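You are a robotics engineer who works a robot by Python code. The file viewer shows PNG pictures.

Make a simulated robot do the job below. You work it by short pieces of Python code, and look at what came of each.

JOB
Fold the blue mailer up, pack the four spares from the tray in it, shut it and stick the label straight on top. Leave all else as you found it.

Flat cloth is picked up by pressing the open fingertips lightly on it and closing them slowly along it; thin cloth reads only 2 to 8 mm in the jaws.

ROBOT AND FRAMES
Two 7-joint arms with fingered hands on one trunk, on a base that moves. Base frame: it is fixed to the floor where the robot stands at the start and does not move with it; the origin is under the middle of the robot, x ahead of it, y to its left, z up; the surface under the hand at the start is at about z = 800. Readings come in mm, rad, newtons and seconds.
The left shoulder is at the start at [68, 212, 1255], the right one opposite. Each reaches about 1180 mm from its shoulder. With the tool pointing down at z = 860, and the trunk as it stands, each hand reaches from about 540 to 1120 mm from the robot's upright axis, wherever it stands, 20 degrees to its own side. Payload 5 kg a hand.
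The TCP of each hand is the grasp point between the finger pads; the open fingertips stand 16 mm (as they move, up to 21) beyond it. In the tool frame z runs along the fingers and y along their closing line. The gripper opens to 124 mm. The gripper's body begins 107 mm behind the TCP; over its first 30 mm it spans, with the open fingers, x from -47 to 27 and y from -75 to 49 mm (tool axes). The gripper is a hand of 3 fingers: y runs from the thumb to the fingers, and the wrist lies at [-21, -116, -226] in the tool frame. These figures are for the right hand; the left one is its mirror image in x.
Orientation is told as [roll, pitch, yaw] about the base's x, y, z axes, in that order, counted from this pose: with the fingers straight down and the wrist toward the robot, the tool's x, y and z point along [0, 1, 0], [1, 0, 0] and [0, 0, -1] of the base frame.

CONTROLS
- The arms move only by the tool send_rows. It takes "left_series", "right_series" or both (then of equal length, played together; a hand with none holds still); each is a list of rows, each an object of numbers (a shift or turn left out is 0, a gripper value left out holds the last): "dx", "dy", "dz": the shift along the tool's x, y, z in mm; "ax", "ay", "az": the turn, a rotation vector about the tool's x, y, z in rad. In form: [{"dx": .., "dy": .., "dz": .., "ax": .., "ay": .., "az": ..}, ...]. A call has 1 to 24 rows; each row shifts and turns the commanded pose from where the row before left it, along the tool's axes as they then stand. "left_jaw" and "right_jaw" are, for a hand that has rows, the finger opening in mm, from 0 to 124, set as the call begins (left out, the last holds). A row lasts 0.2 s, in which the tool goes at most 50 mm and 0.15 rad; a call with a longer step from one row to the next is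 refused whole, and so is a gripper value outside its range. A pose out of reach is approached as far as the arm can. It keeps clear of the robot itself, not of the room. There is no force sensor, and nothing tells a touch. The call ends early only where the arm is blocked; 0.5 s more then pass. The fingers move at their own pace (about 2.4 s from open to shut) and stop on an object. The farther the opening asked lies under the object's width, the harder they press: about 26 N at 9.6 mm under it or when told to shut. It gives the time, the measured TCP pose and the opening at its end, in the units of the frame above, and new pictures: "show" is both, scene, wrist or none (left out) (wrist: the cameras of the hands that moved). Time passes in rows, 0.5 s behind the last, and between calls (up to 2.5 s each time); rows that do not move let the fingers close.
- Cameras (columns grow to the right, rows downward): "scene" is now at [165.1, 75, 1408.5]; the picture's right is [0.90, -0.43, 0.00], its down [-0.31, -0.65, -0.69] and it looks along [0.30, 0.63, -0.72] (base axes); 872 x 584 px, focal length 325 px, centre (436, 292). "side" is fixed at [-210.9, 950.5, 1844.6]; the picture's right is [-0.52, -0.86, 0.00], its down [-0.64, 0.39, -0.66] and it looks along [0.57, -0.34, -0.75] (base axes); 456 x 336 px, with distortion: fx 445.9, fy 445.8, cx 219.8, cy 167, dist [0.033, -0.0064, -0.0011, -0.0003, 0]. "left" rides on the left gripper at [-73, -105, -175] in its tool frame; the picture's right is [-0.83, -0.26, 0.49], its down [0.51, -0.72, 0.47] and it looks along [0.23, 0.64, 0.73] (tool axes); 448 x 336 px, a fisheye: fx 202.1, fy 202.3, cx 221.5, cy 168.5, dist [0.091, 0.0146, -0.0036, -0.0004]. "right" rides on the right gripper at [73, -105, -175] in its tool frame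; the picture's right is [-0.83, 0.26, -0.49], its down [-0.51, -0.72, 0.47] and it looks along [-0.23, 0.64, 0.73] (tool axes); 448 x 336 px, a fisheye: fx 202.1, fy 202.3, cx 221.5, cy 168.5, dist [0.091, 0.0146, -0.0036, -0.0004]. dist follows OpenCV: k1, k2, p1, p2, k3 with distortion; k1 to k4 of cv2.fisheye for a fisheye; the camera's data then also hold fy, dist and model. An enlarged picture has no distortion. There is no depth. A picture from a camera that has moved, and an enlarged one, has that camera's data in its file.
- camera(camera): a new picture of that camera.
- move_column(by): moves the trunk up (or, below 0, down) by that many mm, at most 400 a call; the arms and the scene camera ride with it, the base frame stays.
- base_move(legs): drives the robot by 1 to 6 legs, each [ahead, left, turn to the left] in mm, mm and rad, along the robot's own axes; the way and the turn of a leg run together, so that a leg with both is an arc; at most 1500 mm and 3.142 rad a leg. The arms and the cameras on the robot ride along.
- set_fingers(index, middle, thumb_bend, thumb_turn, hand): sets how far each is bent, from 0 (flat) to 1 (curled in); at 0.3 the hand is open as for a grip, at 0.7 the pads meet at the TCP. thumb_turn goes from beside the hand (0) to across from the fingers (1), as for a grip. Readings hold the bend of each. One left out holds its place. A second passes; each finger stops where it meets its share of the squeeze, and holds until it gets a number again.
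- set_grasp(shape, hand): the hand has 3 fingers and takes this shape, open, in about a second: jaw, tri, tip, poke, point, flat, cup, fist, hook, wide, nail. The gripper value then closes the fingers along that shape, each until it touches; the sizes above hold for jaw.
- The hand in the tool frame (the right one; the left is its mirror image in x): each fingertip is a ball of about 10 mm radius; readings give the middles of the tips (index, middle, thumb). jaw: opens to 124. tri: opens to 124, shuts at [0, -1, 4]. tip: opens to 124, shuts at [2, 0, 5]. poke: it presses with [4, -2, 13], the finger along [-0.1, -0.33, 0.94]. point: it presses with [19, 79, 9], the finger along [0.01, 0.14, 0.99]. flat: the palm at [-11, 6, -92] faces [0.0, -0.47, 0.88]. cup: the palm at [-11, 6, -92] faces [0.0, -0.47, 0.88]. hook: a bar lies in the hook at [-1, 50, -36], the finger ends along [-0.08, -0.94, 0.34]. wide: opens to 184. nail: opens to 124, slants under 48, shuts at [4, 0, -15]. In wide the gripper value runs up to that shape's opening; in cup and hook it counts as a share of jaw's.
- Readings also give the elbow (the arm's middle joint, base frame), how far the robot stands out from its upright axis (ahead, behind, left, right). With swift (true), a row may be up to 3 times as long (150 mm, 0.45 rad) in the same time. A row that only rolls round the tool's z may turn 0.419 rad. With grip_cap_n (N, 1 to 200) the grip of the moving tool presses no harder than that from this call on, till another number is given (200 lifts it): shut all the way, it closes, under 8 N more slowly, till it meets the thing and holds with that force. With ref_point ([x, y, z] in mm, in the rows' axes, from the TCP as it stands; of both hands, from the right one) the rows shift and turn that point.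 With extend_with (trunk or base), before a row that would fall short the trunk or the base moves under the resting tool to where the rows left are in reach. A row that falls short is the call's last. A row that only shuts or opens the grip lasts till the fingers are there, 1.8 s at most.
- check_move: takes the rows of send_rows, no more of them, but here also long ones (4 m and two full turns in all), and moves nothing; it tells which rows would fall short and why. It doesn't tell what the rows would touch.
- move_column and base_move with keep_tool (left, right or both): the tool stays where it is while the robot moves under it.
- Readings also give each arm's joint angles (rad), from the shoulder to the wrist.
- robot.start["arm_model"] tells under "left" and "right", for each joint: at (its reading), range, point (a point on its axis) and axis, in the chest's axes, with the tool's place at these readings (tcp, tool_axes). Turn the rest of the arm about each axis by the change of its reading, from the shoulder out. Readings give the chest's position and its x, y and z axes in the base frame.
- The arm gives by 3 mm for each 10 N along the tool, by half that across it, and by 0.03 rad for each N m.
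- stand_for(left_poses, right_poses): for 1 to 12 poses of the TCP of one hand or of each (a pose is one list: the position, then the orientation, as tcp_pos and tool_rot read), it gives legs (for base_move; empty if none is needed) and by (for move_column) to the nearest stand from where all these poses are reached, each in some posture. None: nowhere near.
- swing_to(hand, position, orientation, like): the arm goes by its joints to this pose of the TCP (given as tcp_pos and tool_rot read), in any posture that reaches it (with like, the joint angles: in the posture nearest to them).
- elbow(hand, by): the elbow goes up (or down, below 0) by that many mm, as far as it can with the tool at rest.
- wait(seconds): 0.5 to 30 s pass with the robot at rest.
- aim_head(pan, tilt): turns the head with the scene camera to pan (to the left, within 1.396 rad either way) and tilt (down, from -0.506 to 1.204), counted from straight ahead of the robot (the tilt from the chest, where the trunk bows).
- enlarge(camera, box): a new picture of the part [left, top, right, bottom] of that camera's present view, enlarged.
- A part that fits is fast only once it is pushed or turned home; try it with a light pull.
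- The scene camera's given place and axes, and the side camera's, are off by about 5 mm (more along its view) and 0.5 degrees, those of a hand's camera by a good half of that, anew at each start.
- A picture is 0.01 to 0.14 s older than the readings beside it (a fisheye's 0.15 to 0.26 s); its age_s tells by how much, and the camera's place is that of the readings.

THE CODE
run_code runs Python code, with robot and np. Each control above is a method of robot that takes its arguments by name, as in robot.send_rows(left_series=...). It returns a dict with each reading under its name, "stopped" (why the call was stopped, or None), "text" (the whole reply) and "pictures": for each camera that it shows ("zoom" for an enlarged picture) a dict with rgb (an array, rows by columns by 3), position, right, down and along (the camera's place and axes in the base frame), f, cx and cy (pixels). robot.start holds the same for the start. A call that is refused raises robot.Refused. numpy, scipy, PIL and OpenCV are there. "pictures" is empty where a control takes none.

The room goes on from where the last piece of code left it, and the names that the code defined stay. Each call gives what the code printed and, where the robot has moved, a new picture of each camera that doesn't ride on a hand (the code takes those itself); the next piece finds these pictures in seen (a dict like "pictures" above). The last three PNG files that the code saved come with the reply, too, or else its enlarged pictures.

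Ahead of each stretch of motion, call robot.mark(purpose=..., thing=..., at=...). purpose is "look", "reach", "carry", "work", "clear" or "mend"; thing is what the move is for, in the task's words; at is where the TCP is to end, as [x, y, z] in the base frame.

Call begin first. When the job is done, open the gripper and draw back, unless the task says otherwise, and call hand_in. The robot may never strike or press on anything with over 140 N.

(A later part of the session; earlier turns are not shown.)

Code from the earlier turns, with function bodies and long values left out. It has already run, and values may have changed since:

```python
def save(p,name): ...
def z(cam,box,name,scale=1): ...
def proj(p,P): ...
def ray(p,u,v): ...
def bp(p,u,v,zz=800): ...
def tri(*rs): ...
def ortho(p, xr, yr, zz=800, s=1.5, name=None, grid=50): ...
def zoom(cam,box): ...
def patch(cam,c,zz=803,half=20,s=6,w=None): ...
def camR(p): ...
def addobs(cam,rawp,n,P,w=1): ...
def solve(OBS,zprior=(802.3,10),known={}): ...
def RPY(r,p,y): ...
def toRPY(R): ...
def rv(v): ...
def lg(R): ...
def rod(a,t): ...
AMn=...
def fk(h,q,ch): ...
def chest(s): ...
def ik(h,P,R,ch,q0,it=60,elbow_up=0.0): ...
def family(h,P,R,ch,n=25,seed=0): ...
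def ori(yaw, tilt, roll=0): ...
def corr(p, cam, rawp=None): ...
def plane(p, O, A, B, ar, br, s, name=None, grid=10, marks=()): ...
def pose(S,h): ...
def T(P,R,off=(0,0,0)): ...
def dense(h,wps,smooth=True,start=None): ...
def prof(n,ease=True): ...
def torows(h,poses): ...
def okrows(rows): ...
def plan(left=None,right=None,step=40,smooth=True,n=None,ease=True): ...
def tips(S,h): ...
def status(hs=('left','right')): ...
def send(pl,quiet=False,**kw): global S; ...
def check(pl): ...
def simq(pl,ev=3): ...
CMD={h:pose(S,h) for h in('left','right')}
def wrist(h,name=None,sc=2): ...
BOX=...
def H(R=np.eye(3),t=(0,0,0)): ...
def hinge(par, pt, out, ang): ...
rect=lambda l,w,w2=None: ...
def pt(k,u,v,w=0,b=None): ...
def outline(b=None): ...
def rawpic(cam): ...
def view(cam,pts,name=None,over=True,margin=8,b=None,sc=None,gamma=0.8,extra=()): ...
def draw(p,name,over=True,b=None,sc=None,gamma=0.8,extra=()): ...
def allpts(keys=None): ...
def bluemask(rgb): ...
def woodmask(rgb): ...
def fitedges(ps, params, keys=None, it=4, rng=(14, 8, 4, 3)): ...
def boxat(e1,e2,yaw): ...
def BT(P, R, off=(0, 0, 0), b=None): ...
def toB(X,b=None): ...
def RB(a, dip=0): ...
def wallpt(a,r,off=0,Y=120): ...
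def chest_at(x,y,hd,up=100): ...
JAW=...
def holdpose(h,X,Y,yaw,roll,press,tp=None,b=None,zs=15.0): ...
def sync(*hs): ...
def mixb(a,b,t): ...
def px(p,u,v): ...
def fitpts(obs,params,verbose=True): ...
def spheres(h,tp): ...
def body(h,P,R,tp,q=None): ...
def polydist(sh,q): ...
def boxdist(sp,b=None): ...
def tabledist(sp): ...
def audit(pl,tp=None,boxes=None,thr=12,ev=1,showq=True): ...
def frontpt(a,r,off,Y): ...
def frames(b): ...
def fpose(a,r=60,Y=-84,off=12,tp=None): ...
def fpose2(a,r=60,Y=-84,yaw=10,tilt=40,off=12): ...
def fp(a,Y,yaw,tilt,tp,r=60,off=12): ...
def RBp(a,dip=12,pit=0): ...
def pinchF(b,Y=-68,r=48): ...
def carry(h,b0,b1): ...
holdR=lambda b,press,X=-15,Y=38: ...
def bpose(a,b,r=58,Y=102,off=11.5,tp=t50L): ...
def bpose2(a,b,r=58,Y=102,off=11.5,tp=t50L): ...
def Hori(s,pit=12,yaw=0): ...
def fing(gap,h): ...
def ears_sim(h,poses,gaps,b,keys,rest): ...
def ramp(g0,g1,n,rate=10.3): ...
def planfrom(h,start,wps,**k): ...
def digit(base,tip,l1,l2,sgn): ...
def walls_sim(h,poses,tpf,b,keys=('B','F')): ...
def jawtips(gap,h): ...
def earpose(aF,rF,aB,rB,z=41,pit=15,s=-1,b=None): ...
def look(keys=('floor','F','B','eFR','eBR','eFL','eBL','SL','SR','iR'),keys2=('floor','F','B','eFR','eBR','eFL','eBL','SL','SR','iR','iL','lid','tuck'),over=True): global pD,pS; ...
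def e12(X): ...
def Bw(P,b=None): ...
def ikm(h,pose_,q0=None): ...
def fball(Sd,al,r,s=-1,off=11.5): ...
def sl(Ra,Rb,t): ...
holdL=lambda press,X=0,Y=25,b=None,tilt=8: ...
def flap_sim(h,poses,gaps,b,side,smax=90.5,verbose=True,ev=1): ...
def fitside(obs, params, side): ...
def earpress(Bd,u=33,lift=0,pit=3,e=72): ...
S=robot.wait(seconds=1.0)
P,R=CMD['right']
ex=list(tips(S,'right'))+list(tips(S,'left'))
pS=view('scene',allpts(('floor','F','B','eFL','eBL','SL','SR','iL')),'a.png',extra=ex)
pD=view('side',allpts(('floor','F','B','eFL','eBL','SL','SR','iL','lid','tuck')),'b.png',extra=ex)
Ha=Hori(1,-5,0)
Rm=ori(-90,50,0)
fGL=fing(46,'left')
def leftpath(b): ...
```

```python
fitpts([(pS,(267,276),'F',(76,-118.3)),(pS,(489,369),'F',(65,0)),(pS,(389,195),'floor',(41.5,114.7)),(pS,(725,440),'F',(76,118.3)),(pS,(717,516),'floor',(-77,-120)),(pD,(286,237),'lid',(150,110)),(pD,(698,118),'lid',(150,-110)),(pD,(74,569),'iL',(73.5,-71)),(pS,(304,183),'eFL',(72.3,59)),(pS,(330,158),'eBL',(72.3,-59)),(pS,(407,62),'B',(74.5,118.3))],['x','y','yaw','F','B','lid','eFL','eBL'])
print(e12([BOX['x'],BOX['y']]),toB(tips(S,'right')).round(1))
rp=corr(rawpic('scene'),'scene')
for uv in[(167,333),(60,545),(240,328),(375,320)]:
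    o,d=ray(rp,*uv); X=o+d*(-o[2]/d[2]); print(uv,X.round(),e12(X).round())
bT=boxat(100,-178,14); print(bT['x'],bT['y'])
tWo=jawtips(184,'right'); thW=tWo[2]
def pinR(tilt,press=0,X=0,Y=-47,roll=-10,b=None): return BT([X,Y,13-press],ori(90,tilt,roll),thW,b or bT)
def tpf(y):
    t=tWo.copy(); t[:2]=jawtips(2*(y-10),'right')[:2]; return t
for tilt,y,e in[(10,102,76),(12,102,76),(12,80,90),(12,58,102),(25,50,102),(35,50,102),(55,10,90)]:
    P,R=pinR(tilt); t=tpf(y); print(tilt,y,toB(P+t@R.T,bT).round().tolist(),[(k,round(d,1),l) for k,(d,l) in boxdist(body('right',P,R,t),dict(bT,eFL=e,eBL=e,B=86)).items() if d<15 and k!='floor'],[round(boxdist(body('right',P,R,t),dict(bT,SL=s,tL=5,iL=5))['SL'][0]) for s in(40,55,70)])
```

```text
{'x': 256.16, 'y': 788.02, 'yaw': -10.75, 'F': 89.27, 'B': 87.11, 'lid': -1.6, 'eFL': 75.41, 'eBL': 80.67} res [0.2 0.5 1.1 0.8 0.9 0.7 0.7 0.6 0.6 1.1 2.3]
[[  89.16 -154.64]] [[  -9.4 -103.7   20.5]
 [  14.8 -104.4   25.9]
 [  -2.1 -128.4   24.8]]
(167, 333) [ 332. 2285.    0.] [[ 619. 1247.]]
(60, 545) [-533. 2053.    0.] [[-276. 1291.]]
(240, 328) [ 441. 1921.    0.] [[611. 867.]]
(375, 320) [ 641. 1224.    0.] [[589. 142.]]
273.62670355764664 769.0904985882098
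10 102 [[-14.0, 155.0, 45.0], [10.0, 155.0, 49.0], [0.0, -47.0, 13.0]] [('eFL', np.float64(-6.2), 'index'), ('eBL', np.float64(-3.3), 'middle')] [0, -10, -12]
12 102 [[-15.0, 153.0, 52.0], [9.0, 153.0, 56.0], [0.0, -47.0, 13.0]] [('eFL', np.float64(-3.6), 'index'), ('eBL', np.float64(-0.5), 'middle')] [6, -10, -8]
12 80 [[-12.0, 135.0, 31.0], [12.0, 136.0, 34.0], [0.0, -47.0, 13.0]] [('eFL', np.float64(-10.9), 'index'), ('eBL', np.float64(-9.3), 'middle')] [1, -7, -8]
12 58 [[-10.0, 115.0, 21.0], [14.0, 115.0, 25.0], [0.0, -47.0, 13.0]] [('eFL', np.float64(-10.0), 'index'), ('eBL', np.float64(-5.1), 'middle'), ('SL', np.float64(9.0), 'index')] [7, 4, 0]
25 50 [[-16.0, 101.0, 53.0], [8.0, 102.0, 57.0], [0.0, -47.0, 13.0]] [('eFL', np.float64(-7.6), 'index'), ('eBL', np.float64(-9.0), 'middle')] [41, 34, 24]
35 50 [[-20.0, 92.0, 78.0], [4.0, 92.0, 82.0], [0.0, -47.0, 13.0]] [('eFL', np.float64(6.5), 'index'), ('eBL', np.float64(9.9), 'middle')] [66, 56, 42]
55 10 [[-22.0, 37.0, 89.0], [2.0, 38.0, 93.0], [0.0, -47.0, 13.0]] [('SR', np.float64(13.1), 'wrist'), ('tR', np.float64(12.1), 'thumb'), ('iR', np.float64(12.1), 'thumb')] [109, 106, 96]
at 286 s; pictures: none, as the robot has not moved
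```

```python
bT=boxat(102,-195,14); print(bT['x'],bT['y'])
P0_,R0_=CMD['right']; up=np.array([0,0,7.0])
def carried(t): 
    P,R=carry('right',BOX,mixb(BOX,bT,t)); return (P+up,R)
tR=[(P0_+up*0.6,R0_),(P0_+up,R0_)]+[carried(t) for t in prof(9)]; tR.append((tR[-1][0]-[0,0,2],tR[-1][1]))
bs=[BOX]*2+[mixb(BOX,bT,t) for t in prof(9)]+[bT]
mL=JAW['left'][1]
flapL=lambda press,b=None:BT([52,178,13-press],Hori(1,38,0),mL,b)
WL=[BT([45,135,100],Hori(1,5,0),mL),BT([55,190,90],Hori(1,18,0),mL,mixb(BOX,bT,0.4)),flapL(-22,bT)]
tL=plan(left=WL,n=len(tR))['left']; print(len(tL),len(tR),okrows(torows('right',tR)))
pl={'left':tL,'right':tR}
audit(pl,boxes=[dict(b,eBL=78) for b in bs],thr=-5); print([(round(min(v[0] for v in boxdist(body('left',*p,JAW['left']),b).values()))) for p,b in zip(tL,bs)]); check(pl)
fJ=fing(124,'right'); thJ=JAW['right'][2]
def hookpath(b): return [BT([0,-112,105],ori(90,0,-12),[0,0,0],b),BT([0,110,110],ori(90,-4,-8),fJ,b),BT([0,160,85],ori(90,-6,-6),fJ,b),BT([0,163,32],ori(90,-6,-4),fJ,b),BT([0,110,20],ori(90,-1,0),fJ,b),BT([0,-36,13],ori(90,20,-4),thJ,b),BT([0,-36,13],ori(90,45,-4),thJ,b)]
hp=planfrom('right',tR[-1],hookpath(bT),step=45); qs=np.array(simq({'right':tR+hp},0)['right']); rg=AMn['right']['rg']; print(np.minimum(qs-rg[:,0],rg[:,1]-qs).min(0).round(2)); check({'right':tR+hp})
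pl2=plan(left=leftpath(bT),step=45); check(pl2)
```

```text
280.72778252750373 753.5156895215197
12 12 True
0 r SR -5 thumb
1 r SR -5 thumb
2 r SR -5 thumb
3 r SR -5 thumb
4 r SR -5 thumb
5 r SR -5 thumb
6 r SR -5 thumb
7 r SR -5 thumb
8 r SR -5 thumb
9 r SR -5 thumb
10 r SR -5 thumb
11 r SR -5 thumb
left q end [ 0.15  0.35 -0.09  1.86  1.01 -0.92  0.38] min margin 0.65 j 6 elb [-376. 1051.  915.]
right q end [ 0.54  0.57 -0.44  1.69  1.19 -1.33 -1.26] min margin 0.52 j 4 elb [-54. 268. 993.]
[4, 16, 25, 27, 26, 25, 25, 28, 31, 35, 26, 22]
12 rows: every row is in reach
left fingertips at the last pose, as now bent (base frame): [[292.0, 926.0, 855.0], [288.0, 940.0, 836.0], [151.0, 897.0, 850.0]]
right fingertips at the last pose, as now bent (base frame): [[295.0, 650.0, 825.0], [318.0, 656.0, 830.0], [308.0, 629.0, 830.0]]
[1.46 0.69 1.87 0.52 1.07 0.49 1.46]
30 rows: every row is in reach
right fingertips at the last pose, as now bent (base frame): [[259.0, 777.0, 878.0], [282.0, 783.0, 879.0], [273.0, 761.0, 863.0]]
28 rows: every row is in reach
left fingertips at the last pose, as now bent (base frame): [[254.0, 812.0, 826.0], [277.0, 818.0, 831.0], [226.0, 952.0, 829.0]]
at 286 s; pictures: scene, side
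```

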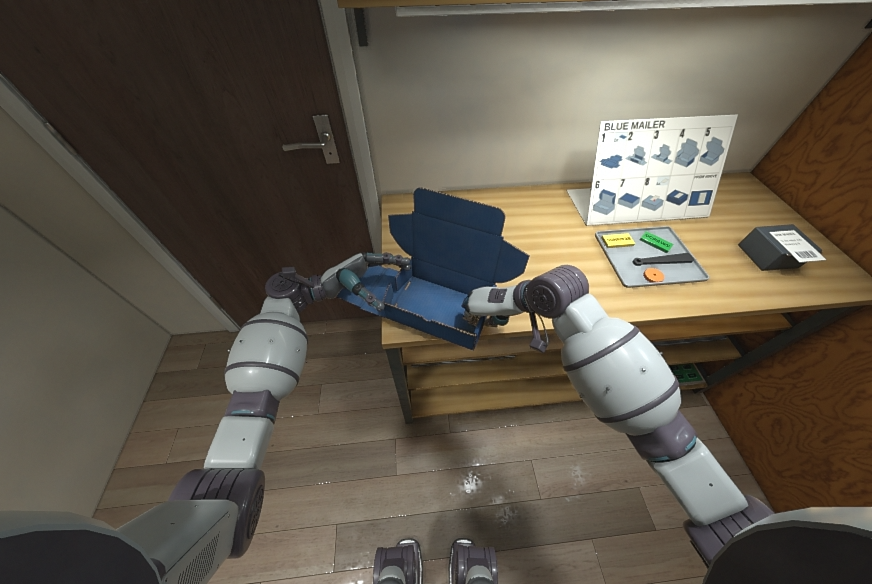

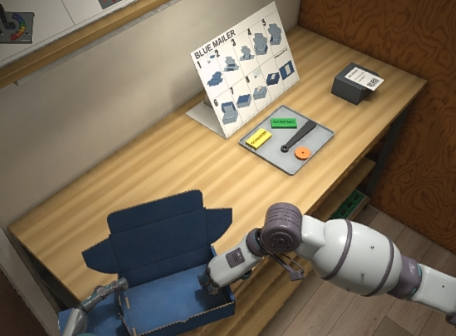

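```python
robot.mark(purpose='carry',thing='blue mailer (turn it square to fold its left side)',at=tR[-1][0].round().tolist())
ok=send(pl)
BOX.update(x=bT['x'],y=bT['y'],yaw=bT['yaw'],eBL=77)
look(keys=('floor','F','B','eFL','eBL','SL','SR','iL'))
```

```text
left P [222.8 915.8 851.6] err [ 1.3 -0.1  0.7] [-0.6  0.1  0.2] gap 125.0 bend [0.31, 0.3, 0.33, 0.97] elb [-376.3, 1049.6, 914.5] 
   tips [[294.1, 925.7, 855.3], [290.6, 938.7, 836.5], [153.4, 896.2, 851.1]] tool [[-8.0, 71.5, 3.8], [15.1, 71.4, 4.6], [-0.5, -72.1, 2.1]] 
   q [0.147, 0.346, -0.084, 1.862, 1.011, -0.92, 0.38]
right P [308.7 633.5 830.5] err [-0.1 -1.6  2.1] [-0.1 -0.5 -0.1] gap 14.2 bend [0.66, 0.66, 0.73, 1.0] elb [-54.0, 265.0, 991.2] 
   tips [[297.7, 649.5, 825.9], [319.8, 652.9, 831.3], [310.5, 627.9, 829.6]] tool [[7.6, 18.2, 2.8], [-15.3, 16.1, 2.8], [-0.1, -5.9, 1.0]] 
   q [0.531, 0.578, -0.431, 1.71, 1.185, -1.328, -1.251]
L [[55.0, 164.0, 55.0], [54.0, 177.0, 36.0], [-89.0, 169.0, 51.0]] R [[-9.0, -105.0, 25.0], [14.0, -107.0, 31.0], [-2.0, -129.0, 29.0]]
at 290 s; pictures: scene, side, a.png, b.png
```

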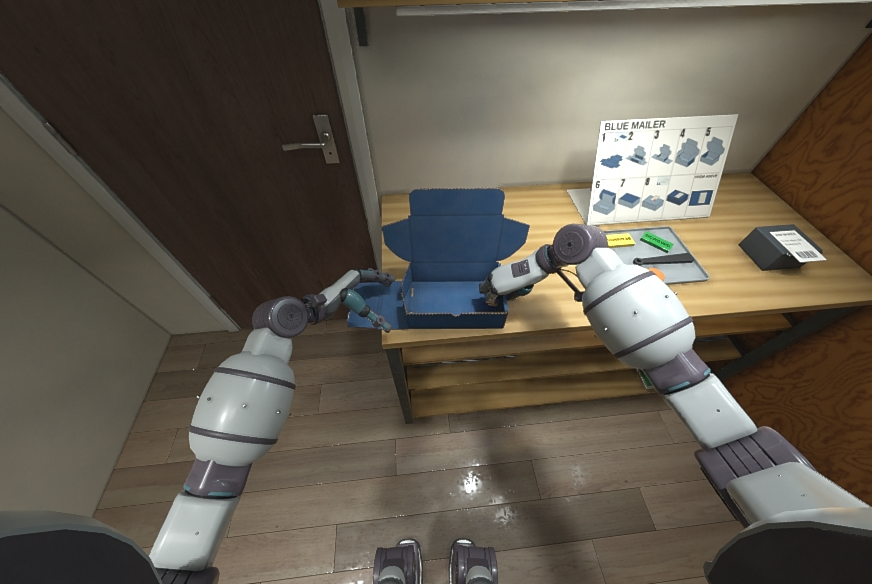

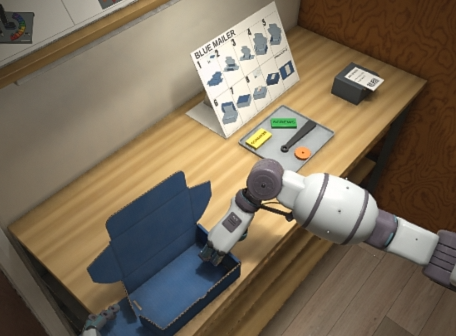

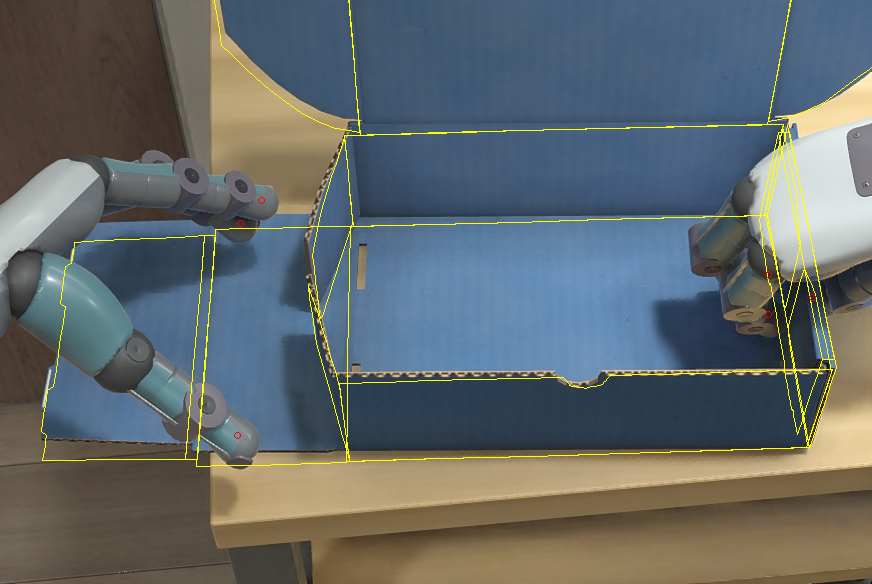

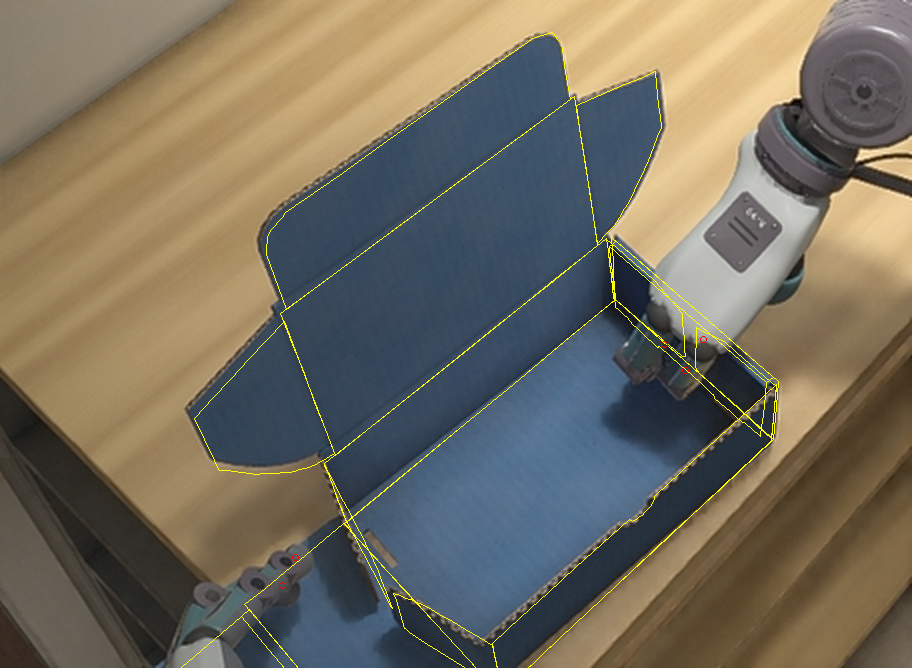

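```python
fitpts([(pS,(333,374),'F',(76,-118.3)),(pS,(582,386),'F',(65,0)),(pS,(362,266),'floor',(41.5,114.7)),(pS,(828,372),'F',(76,118.3)),(pS,(809,446),'floor',(-77,-120)),(pD,(275,304),'lid',(150,110)),(pD,(574,94),'lid',(150,-110)),(pS,(41,437),'iL',(73.5,71)),(pS,(308,275),'eFL',(72.3,59)),(pS,(306,240),'eBL',(72.3,-59)),(pS,(346,126),'B',(74.5,118.3)),(pD,(381,547),'floor',(41.5,114.7))],['x','y','yaw','F','B','lid','eFL','eBL'])
print(e12([BOX['x'],BOX['y']]),e12(Bw([52,178,0])))
pl={'left':plan(left=[flapL(-3)],step=14,ease=False)['left']+[flapL(3),flapL(5)]}
robot.mark(purpose='reach',thing='left flap of the blue mailer (hold it still)',at=pl['left'][-1][0].round().tolist())
ok=send(pl)
P,R=CMD['right']
robot.mark(purpose='clear',thing='right side wall of the blue mailer',at=(P+[0,0,6]).round().tolist())
if ok: ok=send({'right':[(P,R),(P,R),(P+[0,0,2],R),(P+[0,0,6],R)]},right_jaw=44)
look(keys=('floor','F','B','eFL','eBL','SL','SR','iL'))
pL=view('left',np.vstack([allpts(['SR','iR']),Bw([0,-90,0])]),'c.png',margin=6,over=False,gamma=0.55)
```

```text
{'x': 284.84, 'y': 754.68, 'yaw': 12.48, 'F': 87.39, 'B': 86.73, 'lid': -1.3, 'eFL': 75.59, 'eBL': 73.87} res [1.  0.9 0.8 0.1 2.1 1.  1.2 2.1 0.6 0.5 1.5 1.2]
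[[ 106.27 -195.15]] [[174.55 -22.74]]
left P [228.8 920.  826.8] err [-1.1  1.4  2.9] [-0.1 -0.6  0.5] gap 125.8 bend [0.31, 0.3, 0.33, 0.97] elb [-367.2, 1052.4, 912.7] 
   tips [[300.2, 928.4, 831.5], [297.0, 940.6, 813.3], [159.0, 901.9, 825.2]] tool [[-8.0, 71.5, 3.8], [14.1, 70.9, 5.0], [-0.5, -72.1, 2.1]] 
   q [0.166, 0.349, -0.101, 1.785, 1.065, -0.885, 0.293]
right P [308.1 634.1 835.5] err [-0.7 -1.   1.1] [ 0.  -0.5 -0.1] gap 44.9 bend [0.56, 0.56, 0.55, 1.0] elb [-55.2, 263.7, 993.9] 
   tips [[292.5, 663.3, 828.3], [316.3, 669.8, 834.5], [316.7, 602.5, 832.2]] tool [[9.5, 32.1, 5.1], [-16.0, 32.6, 4.8], [0.1, -32.7, 3.4]] 
   q [0.536, 0.579, -0.431, 1.714, 1.187, -1.332, -1.244]
L [[53.0, 166.0, 33.0], [54.0, 179.0, 13.0], [-91.0, 171.0, 26.0]] R [[-12.0, -91.0, 28.0], [12.0, -90.0, 34.0], [-2.0, -155.0, 32.0]]
at 294 s; pictures: scene, side, a.png, b.png, c.png
```

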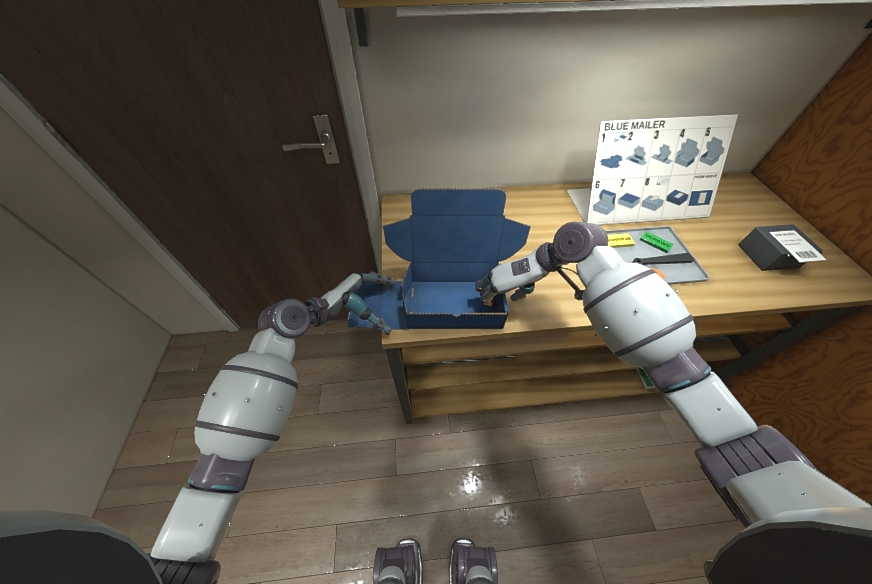

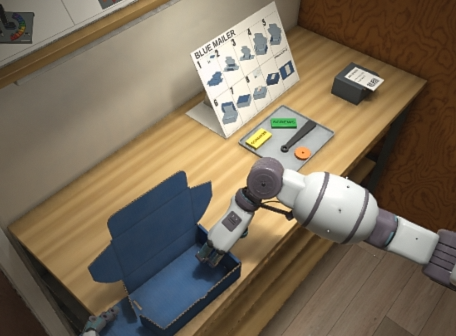

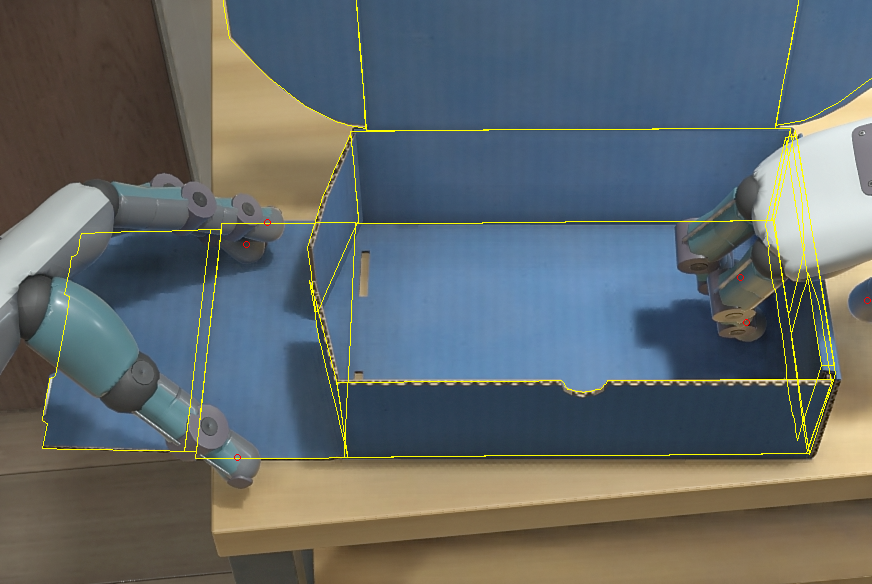

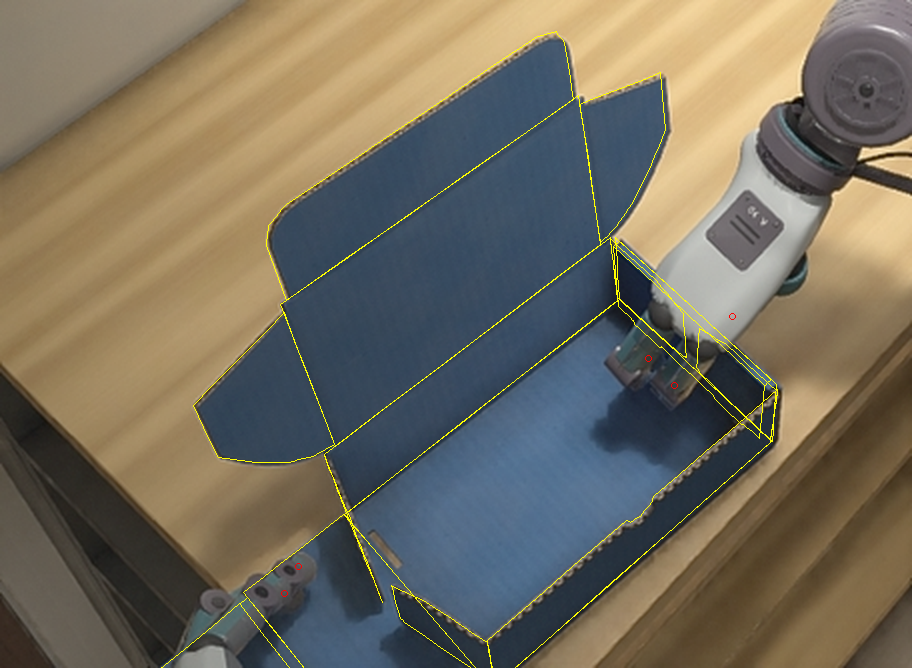

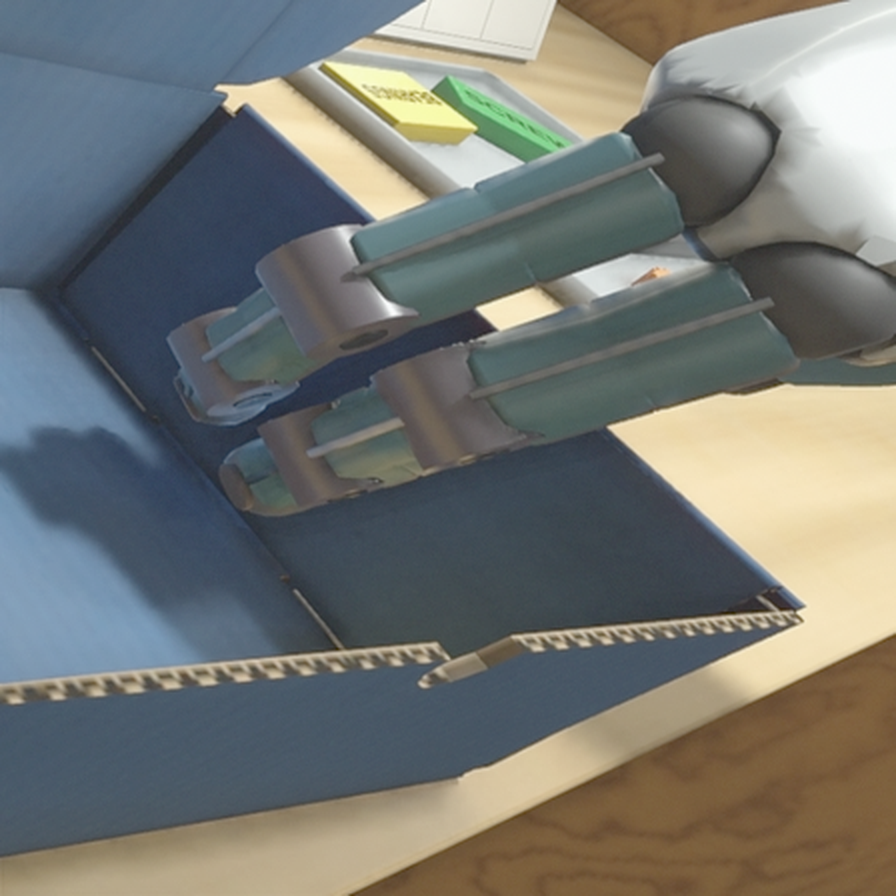

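```python
pL=view('left',np.vstack([Bw([77,-120,0]),Bw([15,-105,0]),Bw([77,-120,20]),Bw([15,-120,20])]),'c.png',margin=3,over=False,gamma=0.45)
pL2=view('left',np.vstack([Bw([-70,-120,0]),Bw([-10,-105,0]),Bw([-70,-120,20]),Bw([-10,-120,20])]),'a.png',margin=3,over=False,gamma=0.45)
pD=view('side',np.vstack([allpts(['SR','iR']),Bw([0,-90,0])]),'b.png',margin=3,over=False,gamma=0.5)
```

```text
at 294 s; pictures: c.png, a.png, b.png
```

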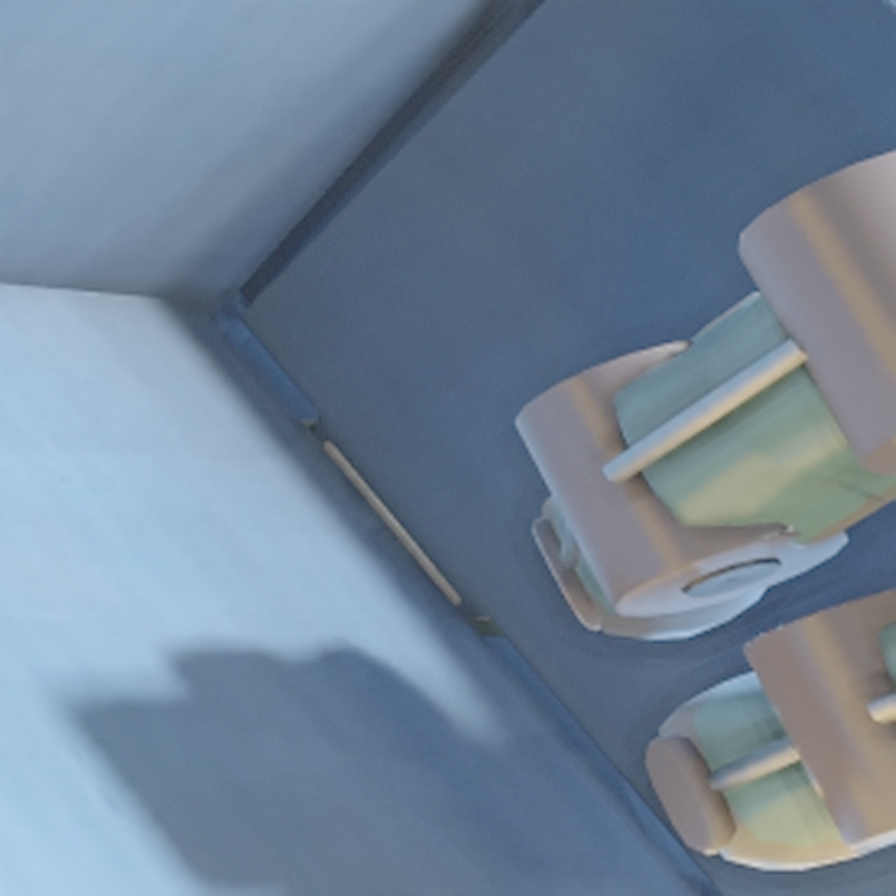

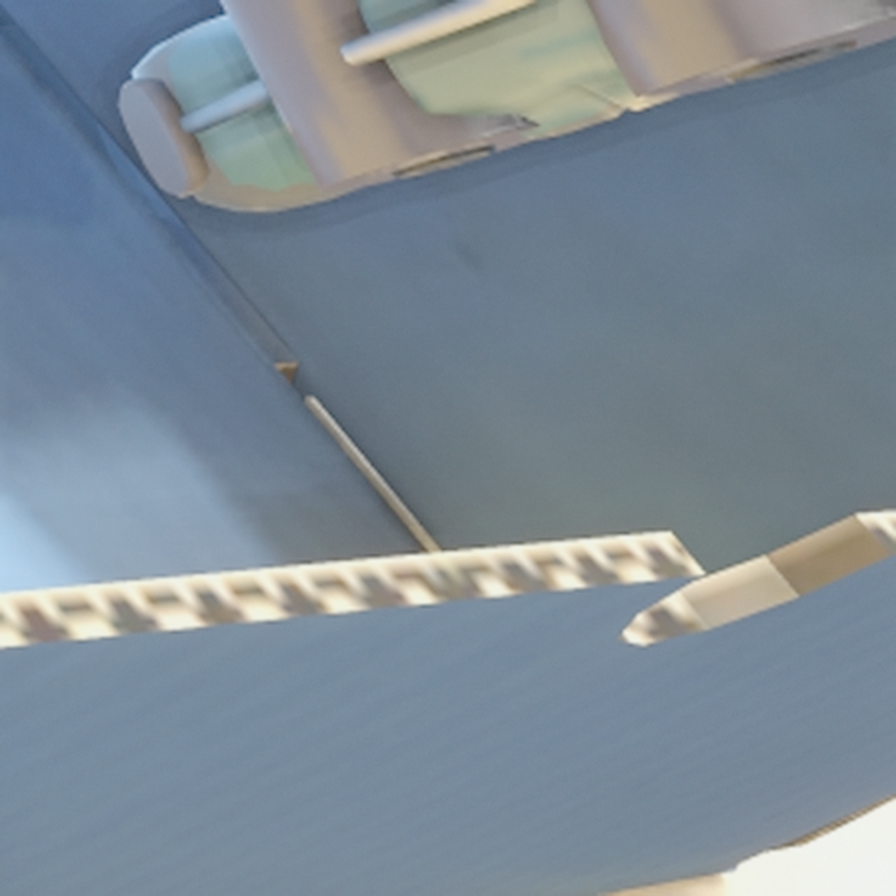

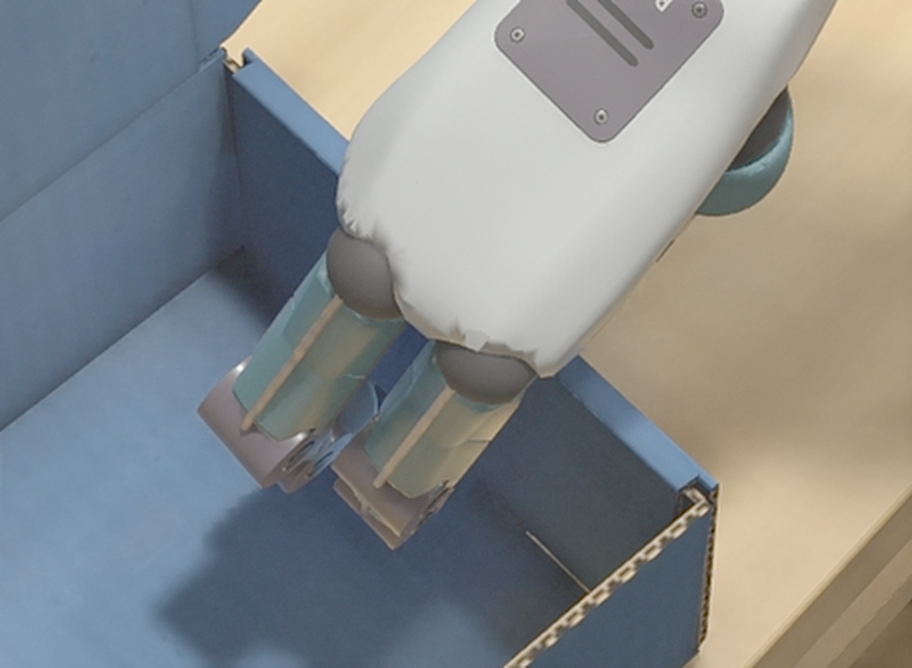

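```python
b0=dict(BOX)
fitpts([(pD,(716,487),'SR',(76.7,-77.5)),(pD,(249,52),'SR',(76.7,77.5)),(pD,(706,497),'F',(76,118.3)),(pD,(704,650),'floor',(-77,-120)),(pS,(839,377),'SR',(76.7,-77.5)),(pS,(830,383),'F',(76,118.3)),(pS,(812,455),'floor',(-77,-120)),(pS,(365,273),'floor',(41.5,114.7)),(pS,(337,383),'F',(76,-118.3)),(pS,(583,394),'F',(65,0))],['x','y','yaw','SR','F'])
top=toB(pt('tR',4.5,0,-1.15)); print(top)
Rp=ori(90,3,-8)
Wp=[BT([0,-168,75],ori(90,1,-11),thJ),BT([0,-150,100],ori(90,2,-10),thJ),BT([0,top[1],top[2]+17],Rp,thJ)]
pp=plan(right=Wp,step=24)['right']+[BT([0,top[1],top[2]+10-1],Rp,thJ),BT([0,top[1],top[2]+10-5],Rp,thJ)]
gs=[min(124,44+10.3*(i+1)) for i in range(len(pp))]; print(gs)
audit({'right':pp},tp={'right':lambda i:jawtips(gs[i],'right')},thr=8)
Wh=[BT([0,top[1]+8,top[2]+24],ori(90,1,-8),thJ),BT([0,110,105],ori(90,-4,-6),fJ),BT([0,156,88],ori(90,-8,-5),fJ),BT([0,162,50],ori(90,-8,-4),fJ),BT([0,158,29],ori(90,-8,-3),fJ)]
ph=planfrom('right',pp[-1],Wh,step=32)
audit({'right':pp[-1:]+ph},tp={'right':JAW['right']},thr=12)
Wk=[BT([0,132,25],ori(90,-5,-2),fJ),BT([0,112,19],ori(90,-1,0),fJ),BT([0,109,14],ori(90,-0.8,0),fJ)]
pk=planfrom('right',ph[-1],Wk,step=14)+[BT([0,109,9],ori(90,-0.8,0),fJ),BT([0,109,6],ori(90,-0.8,0),fJ)]
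def ears_in(poses,b):
    b=dict(b)
    for P,R in poses:
        sp=body('right',P,R,JAW['right']); o=[]
        for k in('eFL','eBL'):
            while boxdist(sp,b)[k][0]<0 and b[k]<150: b[k]+=1
        print(toB(P+R@fJ).round(),b['eFL'],b['eBL'],[(k,round(d,1),l) for k,(d,l) in boxdist(sp,b).items() if d<8])
ears_in(pk,BOX)
```

```text
{'x': 282.96, 'y': 753.51, 'yaw': 11.86, 'SR': 89.52, 'F': 88.31} res [1.5 0.9 1.3 1.6 1.2 1.3 2.6 0.7 0.7 0.2]
[   0.   -116.15   79.38]
[54.3, 64.6, 74.9, 85.2, 95.5, 105.80000000000001, 116.10000000000001]
5 r SR 4 thumb; r tR -0 thumb; r iR -0 thumb
6 r SR -2 thumb; r tR -6 thumb; r iR -6 thumb
right q end [ 0.63  0.49 -0.47  1.75  1.18 -1.43 -1.04] min margin 0.57 j 6 elb [-21. 312. 991.]
0 r eFR 10 thumb; r eBR 9 thumb; r SR -5 thumb; r tR -6 thumb; r iR -6 thumb
5 hands 34 index/middle
6 hands 21 index/middle; r eFL 10 index; r eBL 7 middle
7 hands 22 index/middle; r eFL 4 index; r eBL 2 middle
right q end [ 0.75  0.28 -0.71  1.61  0.92 -1.48 -0.82] min margin 0.47 j 6 elb [ 14. 422. 986.]
[ -0. 150.  28.] 79.59 79.87 [('eFL', np.float64(0.2), 'index'), ('eBL', np.float64(0.7), 'middle')]
[ -0. 137.  26.] 94.59 92.87 [('eFL', np.float64(1.0), 'index'), ('eBL', np.float64(0.9), 'middle')]
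[  0. 124.  24.] 107.59 104.87 [('eFL', np.float64(0.4), 'index'), ('eBL', np.float64(0.1), 'middle')]
[  0. 112.  19.] 119.59 115.87 [('floor', np.float64(6.2), 'middle'), ('eFL', np.float64(0.5), 'index'), ('eBL', np.float64(0.3), 'middle'), ('SL', np.float64(7.9), 'middle')]
[  0. 109.  14.] 124.59 120.87 [('floor', np.float64(1.1), 'middle'), ('eFL', np.float64(1.0), 'index'), ('eBL', np.float64(1.0), 'middle'), ('SL', np.float64(5.3), 'middle')]
[  0. 109.   9.] 124.59 120.87 [('floor', np.float64(-3.9), 'middle'), ('eFL', np.float64(0.4), 'index'), ('eBL', np.float64(0.0), 'middle'), ('SL', np.float64(2.1), 'middle')]
[  0. 109.   6.] 125.59 121.87 [('floor', np.float64(-6.9), 'middle'), ('eFL', np.float64(0.6), 'index'), ('eBL', np.float64(1.2), 'middle'), ('SL', np.float64(0.7), 'middle')]
at 294 s; pictures: none, as the robot has not moved
```

```python
th44=np.array(S['right_fingertips'][2]); Rp=ori(90,3,-8)
Wp=[BT([0,-150,78],ori(90,1,-11),th44),BT([0,-138,99],ori(90,2,-10),th44),BT([0,-118,97],Rp,th44)]
pp=plan(right=Wp,step=24)['right']+[BT([0,-117,top[2]+10],Rp,th44),BT([0,-117,top[2]+10-4.5],Rp,th44)]
audit({'right':pp},thr=6,showq=False)
robot.mark(purpose='work',thing='right side wall of the blue mailer (press its top down)',at=pp[-1][0].round().tolist())
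ok=send({'right':pp}); print(toB(tips(S,'right')).round(1))
pL=view('left',np.vstack([Bw([77,-120,0]),Bw([-60,-105,0]),Bw([77,-120,95]),Bw([-60,-120,95])]),'c.png',margin=3,over=False,gamma=0.5)
```

```text
4 r SR -0 thumb; r tR -1 thumb; r iR -1 thumb
5 r SR -5 thumb; r tR -6 thumb; r iR -5 thumb
right P [298.9 669.1 895. ] err [-0.8 -1.6  4.5] [-0.  -0.7 -0.4] gap 45.0 bend [0.56, 0.56, 0.55, 1.0] elb [-28.6, 288.7, 998.5] 
   tips [[283.8, 699.0, 890.1], [308.3, 704.5, 894.3], [306.0, 637.4, 890.0]] tool [[9.5, 32.1, 5.1], [-16.0, 32.6, 4.8], [0.1, -32.7, 3.4]] 
   q [0.607, 0.539, -0.428, 1.754, 1.223, -1.433, -1.079]
[[ -10.4  -53.5   89.6]
 [  14.8  -53.2   93.8]
 [  -1.3 -118.4   89.5]]
at 296 s; pictures: scene, side, c.png
```

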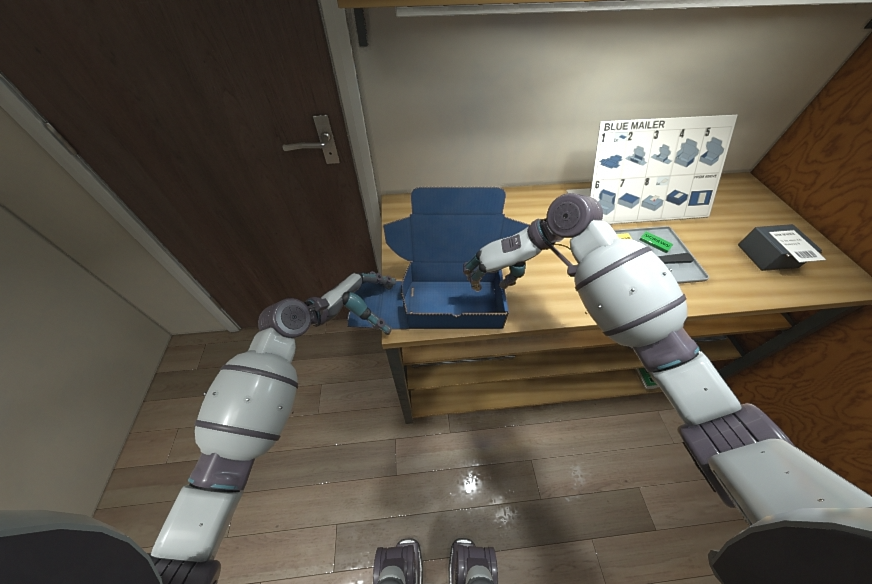

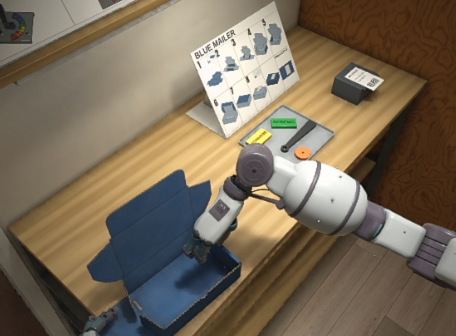

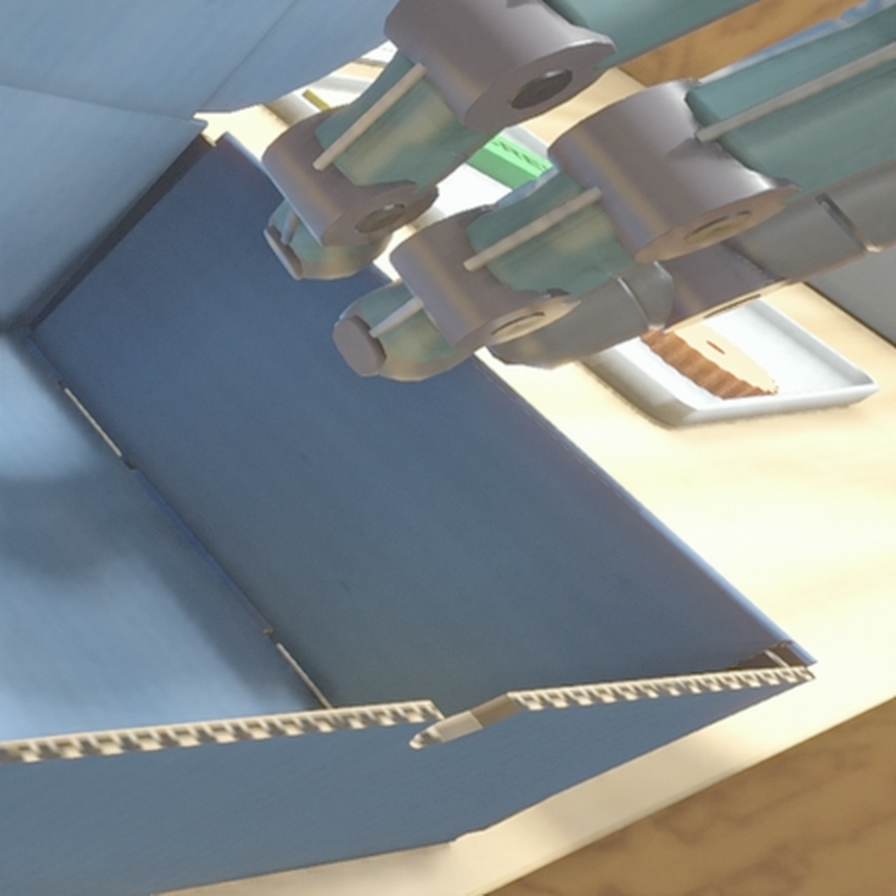

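```python
Wh=[BT([0,-80,107],ori(90,1,-8)),BT([0,110,108],ori(90,-4,-6),fJ),BT([0,157,90],ori(90,-8,-5),fJ),BT([0,163,52],ori(90,-8,-4),fJ),BT([0,159,29],ori(90,-8,-3),fJ)]
P,R=CMD['right']; ph=[(P+[0,0,12],R)]; ph+=planfrom('right',ph[0],Wh,step=25)
gs=[min(124,44+10*(i+1)) for i in range(len(ph))]; print(len(ph))
audit({'right':ph},tp={'right':lambda i:jawtips(gs[i],'right')},thr=10)
robot.mark(purpose='reach',thing='left ears of the blue mailer',at=ph[-1][0].round().tolist())
ok=send({'right':ph},right_jaw=124)
look(keys=('floor','F','B','eFL','eBL','SL','SR','iL'))
```

```text
11
0 r SR 7 thumb; r tR 7 thumb; r iR 8 thumb
7 hands 38 index/middle
8 hands 23 index/middle
9 hands 20 index/middle; r eBL 6 middle
10 hands 21 index/middle; r eFL 7 index; r eBL 3 middle
right q end [ 0.75  0.28 -0.71  1.61  0.92 -1.48 -0.82] min margin 0.46 j 6 elb [ 14. 423. 987.]
right P [259.7 837.4 844.5] err [-0.6 -1.6  1.1] [-0.1 -0.6 -0.2] gap 123.7 bend [0.31, 0.3, 0.33, 0.98] elb [12.6, 420.7, 984.6] 
   tips [[238.0, 903.0, 830.3], [262.2, 909.9, 830.9], [273.5, 767.4, 852.5]] tool [[8.9, 69.9, 3.7], [-16.2, 71.9, 4.4], [0.1, -71.8, 2.3]] 
   q [0.745, 0.286, -0.717, 1.623, 0.913, -1.473, -0.81]
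L [[53.0, 167.0, 33.0], [54.0, 181.0, 13.0], [-90.0, 171.0, 25.0]] R [[-13.0, 156.0, 30.0], [12.0, 157.0, 30.0], [-6.0, 15.0, 52.0]]
at 298 s; pictures: scene, side, a.png, b.png
```

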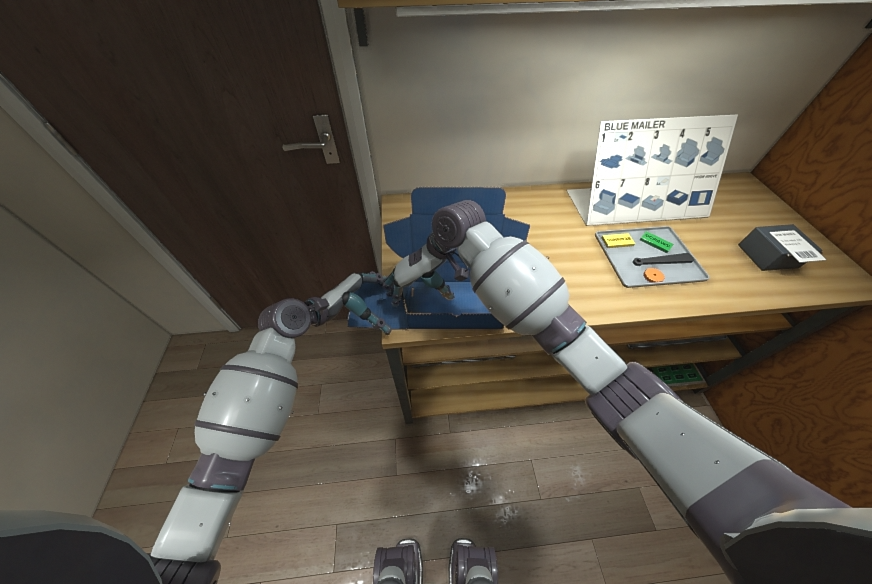

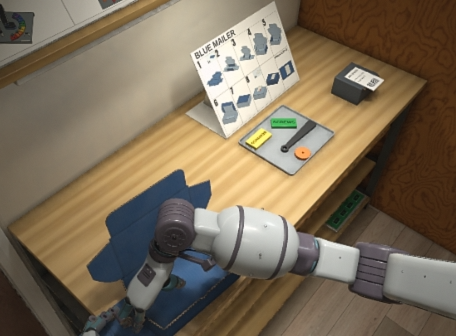

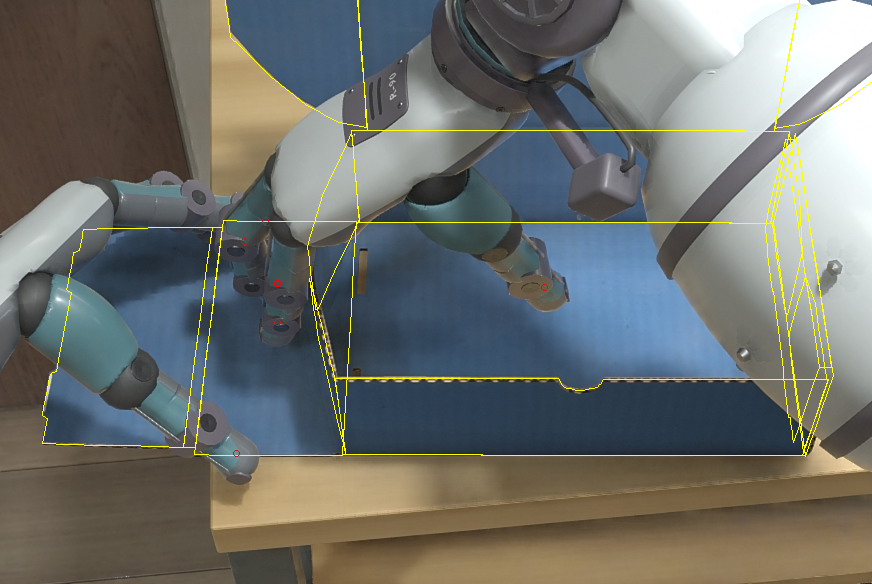

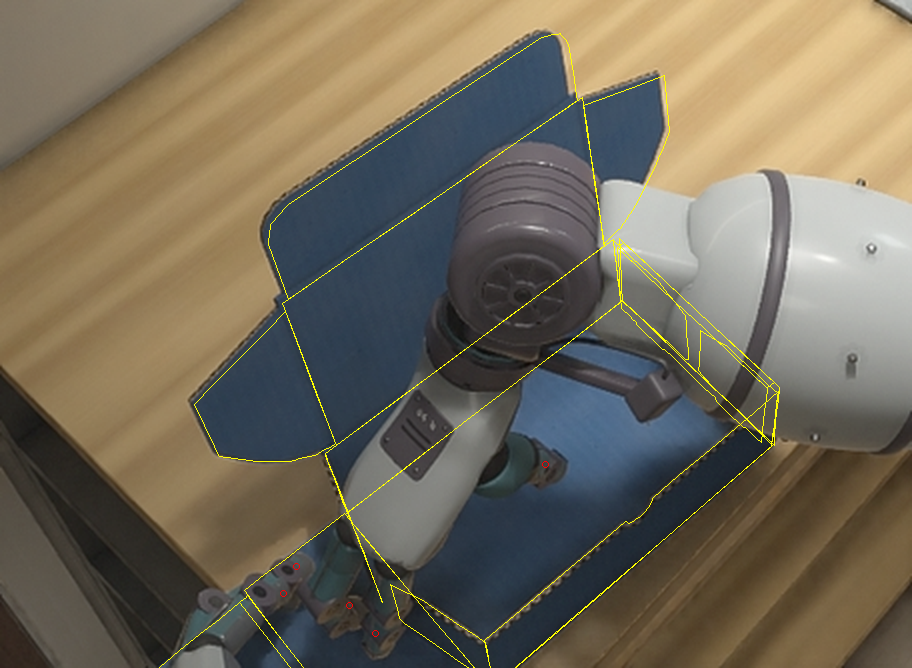

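```python
Rk=ori(90,-7,-2.5)
Wk=[BT([0,134,25],ori(90,-8,-3),fJ),BT([0,115,19],Rk,fJ),BT([0,113,14.5],Rk,fJ)]
pk=plan(right=Wk,step=14)['right']+[BT([0,113,9],Rk,fJ),BT([0,113,6],Rk,fJ)]
ears_in(pk[-3:],BOX)
robot.mark(purpose='work',thing='left ears of the blue mailer (hold them in)',at=pk[-1][0].round().tolist())
ok=send({'right':pk})
GL=50; fGL=fing(GL,'left'); HaL=Hori(1,-5,0)
WL=[BT([50,190,42],Hori(1,30,0),fGL*[1,0,1]+[0,66,0]),BT([18,262,40],Hori(1,10,0),fGL),BT([2,304,6],Hori(1,0,0),fGL),BT([0,296,-29],Hori(1,-4,0),fGL),BT([0,252,-29],HaL,fGL)]
pl=plan(left=WL,step=30); gs=[max(GL,124-10.3*(i+1)) for i in range(len(pl['left']))]; print(len(gs))
audit(pl,tp={'left':lambda i:jawtips(gs[i],'left')},boxes=[dict(BOX,eFL=112,eBL=112)]*len(gs),thr=-9,showq=True)
print([(round(min(boxdist(body('left',*p,jawtips(g,'left')))[k][0] for k in('SL','iL'))),round(tabledist(body('left',*p,jawtips(g,'left')))[0])) for p,g in zip(pl['left'],gs)])
look(keys=('floor','F','B','eFL','eBL','SL','SR','iL'),over=False)
pL=view('left',allpts(['eFL','eBL','SL']),'c.png',margin=15,over=False)
```

```text
[ -0. 113.  14.] 75.59 73.87 [('floor', np.float64(1.1), 'index'), ('SL', np.float64(3.4), 'index')]
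[  0. 113.   9.] 75.59 73.87 [('floor', np.float64(-4.4), 'index'), ('SL', np.float64(-0.7), 'index')]
[  0. 113.   6.] 75.59 73.87 [('floor', np.float64(-7.4), 'index'), ('SL', np.float64(-2.6), 'middle')]
right P [269.8 793.8 824.2] err [-0.2  0.1  5. ] [ 1.4 -0.5 -0.2] gap 124.7 bend [0.3, 0.31, 0.33, 0.97] elb [3.7, 386.5, 983.6] 
   tips [[247.1, 862.3, 813.7], [272.0, 865.7, 813.8], [283.9, 723.5, 829.0]] tool [[9.0, 72.3, 2.9], [-16.0, 70.8, 4.3], [0.1, -71.8, 2.3]] 
   q [0.703, 0.351, -0.67, 1.614, 0.986, -1.428, -0.895]
10
left q end [ 0.23  0.22  0.16  1.16  1.99 -1.21 -0.31] min margin 0.62 j 2 elb [-328. 1006.  903.]
[(6, 8), (18, 21), (18, 24), (17, 39), (15, 59), (9, 85), (17, 95), (14, 83), (7, 58), (7, 44)]
L [[53.0, 167.0, 33.0], [53.0, 181.0, 13.0], [-91.0, 170.0, 25.0]] R [[-13.0, 114.0, 13.0], [12.0, 112.0, 13.0], [-5.0, -30.0, 29.0]]
at 300 s; pictures: scene, side, a.png, b.png, c.png
```

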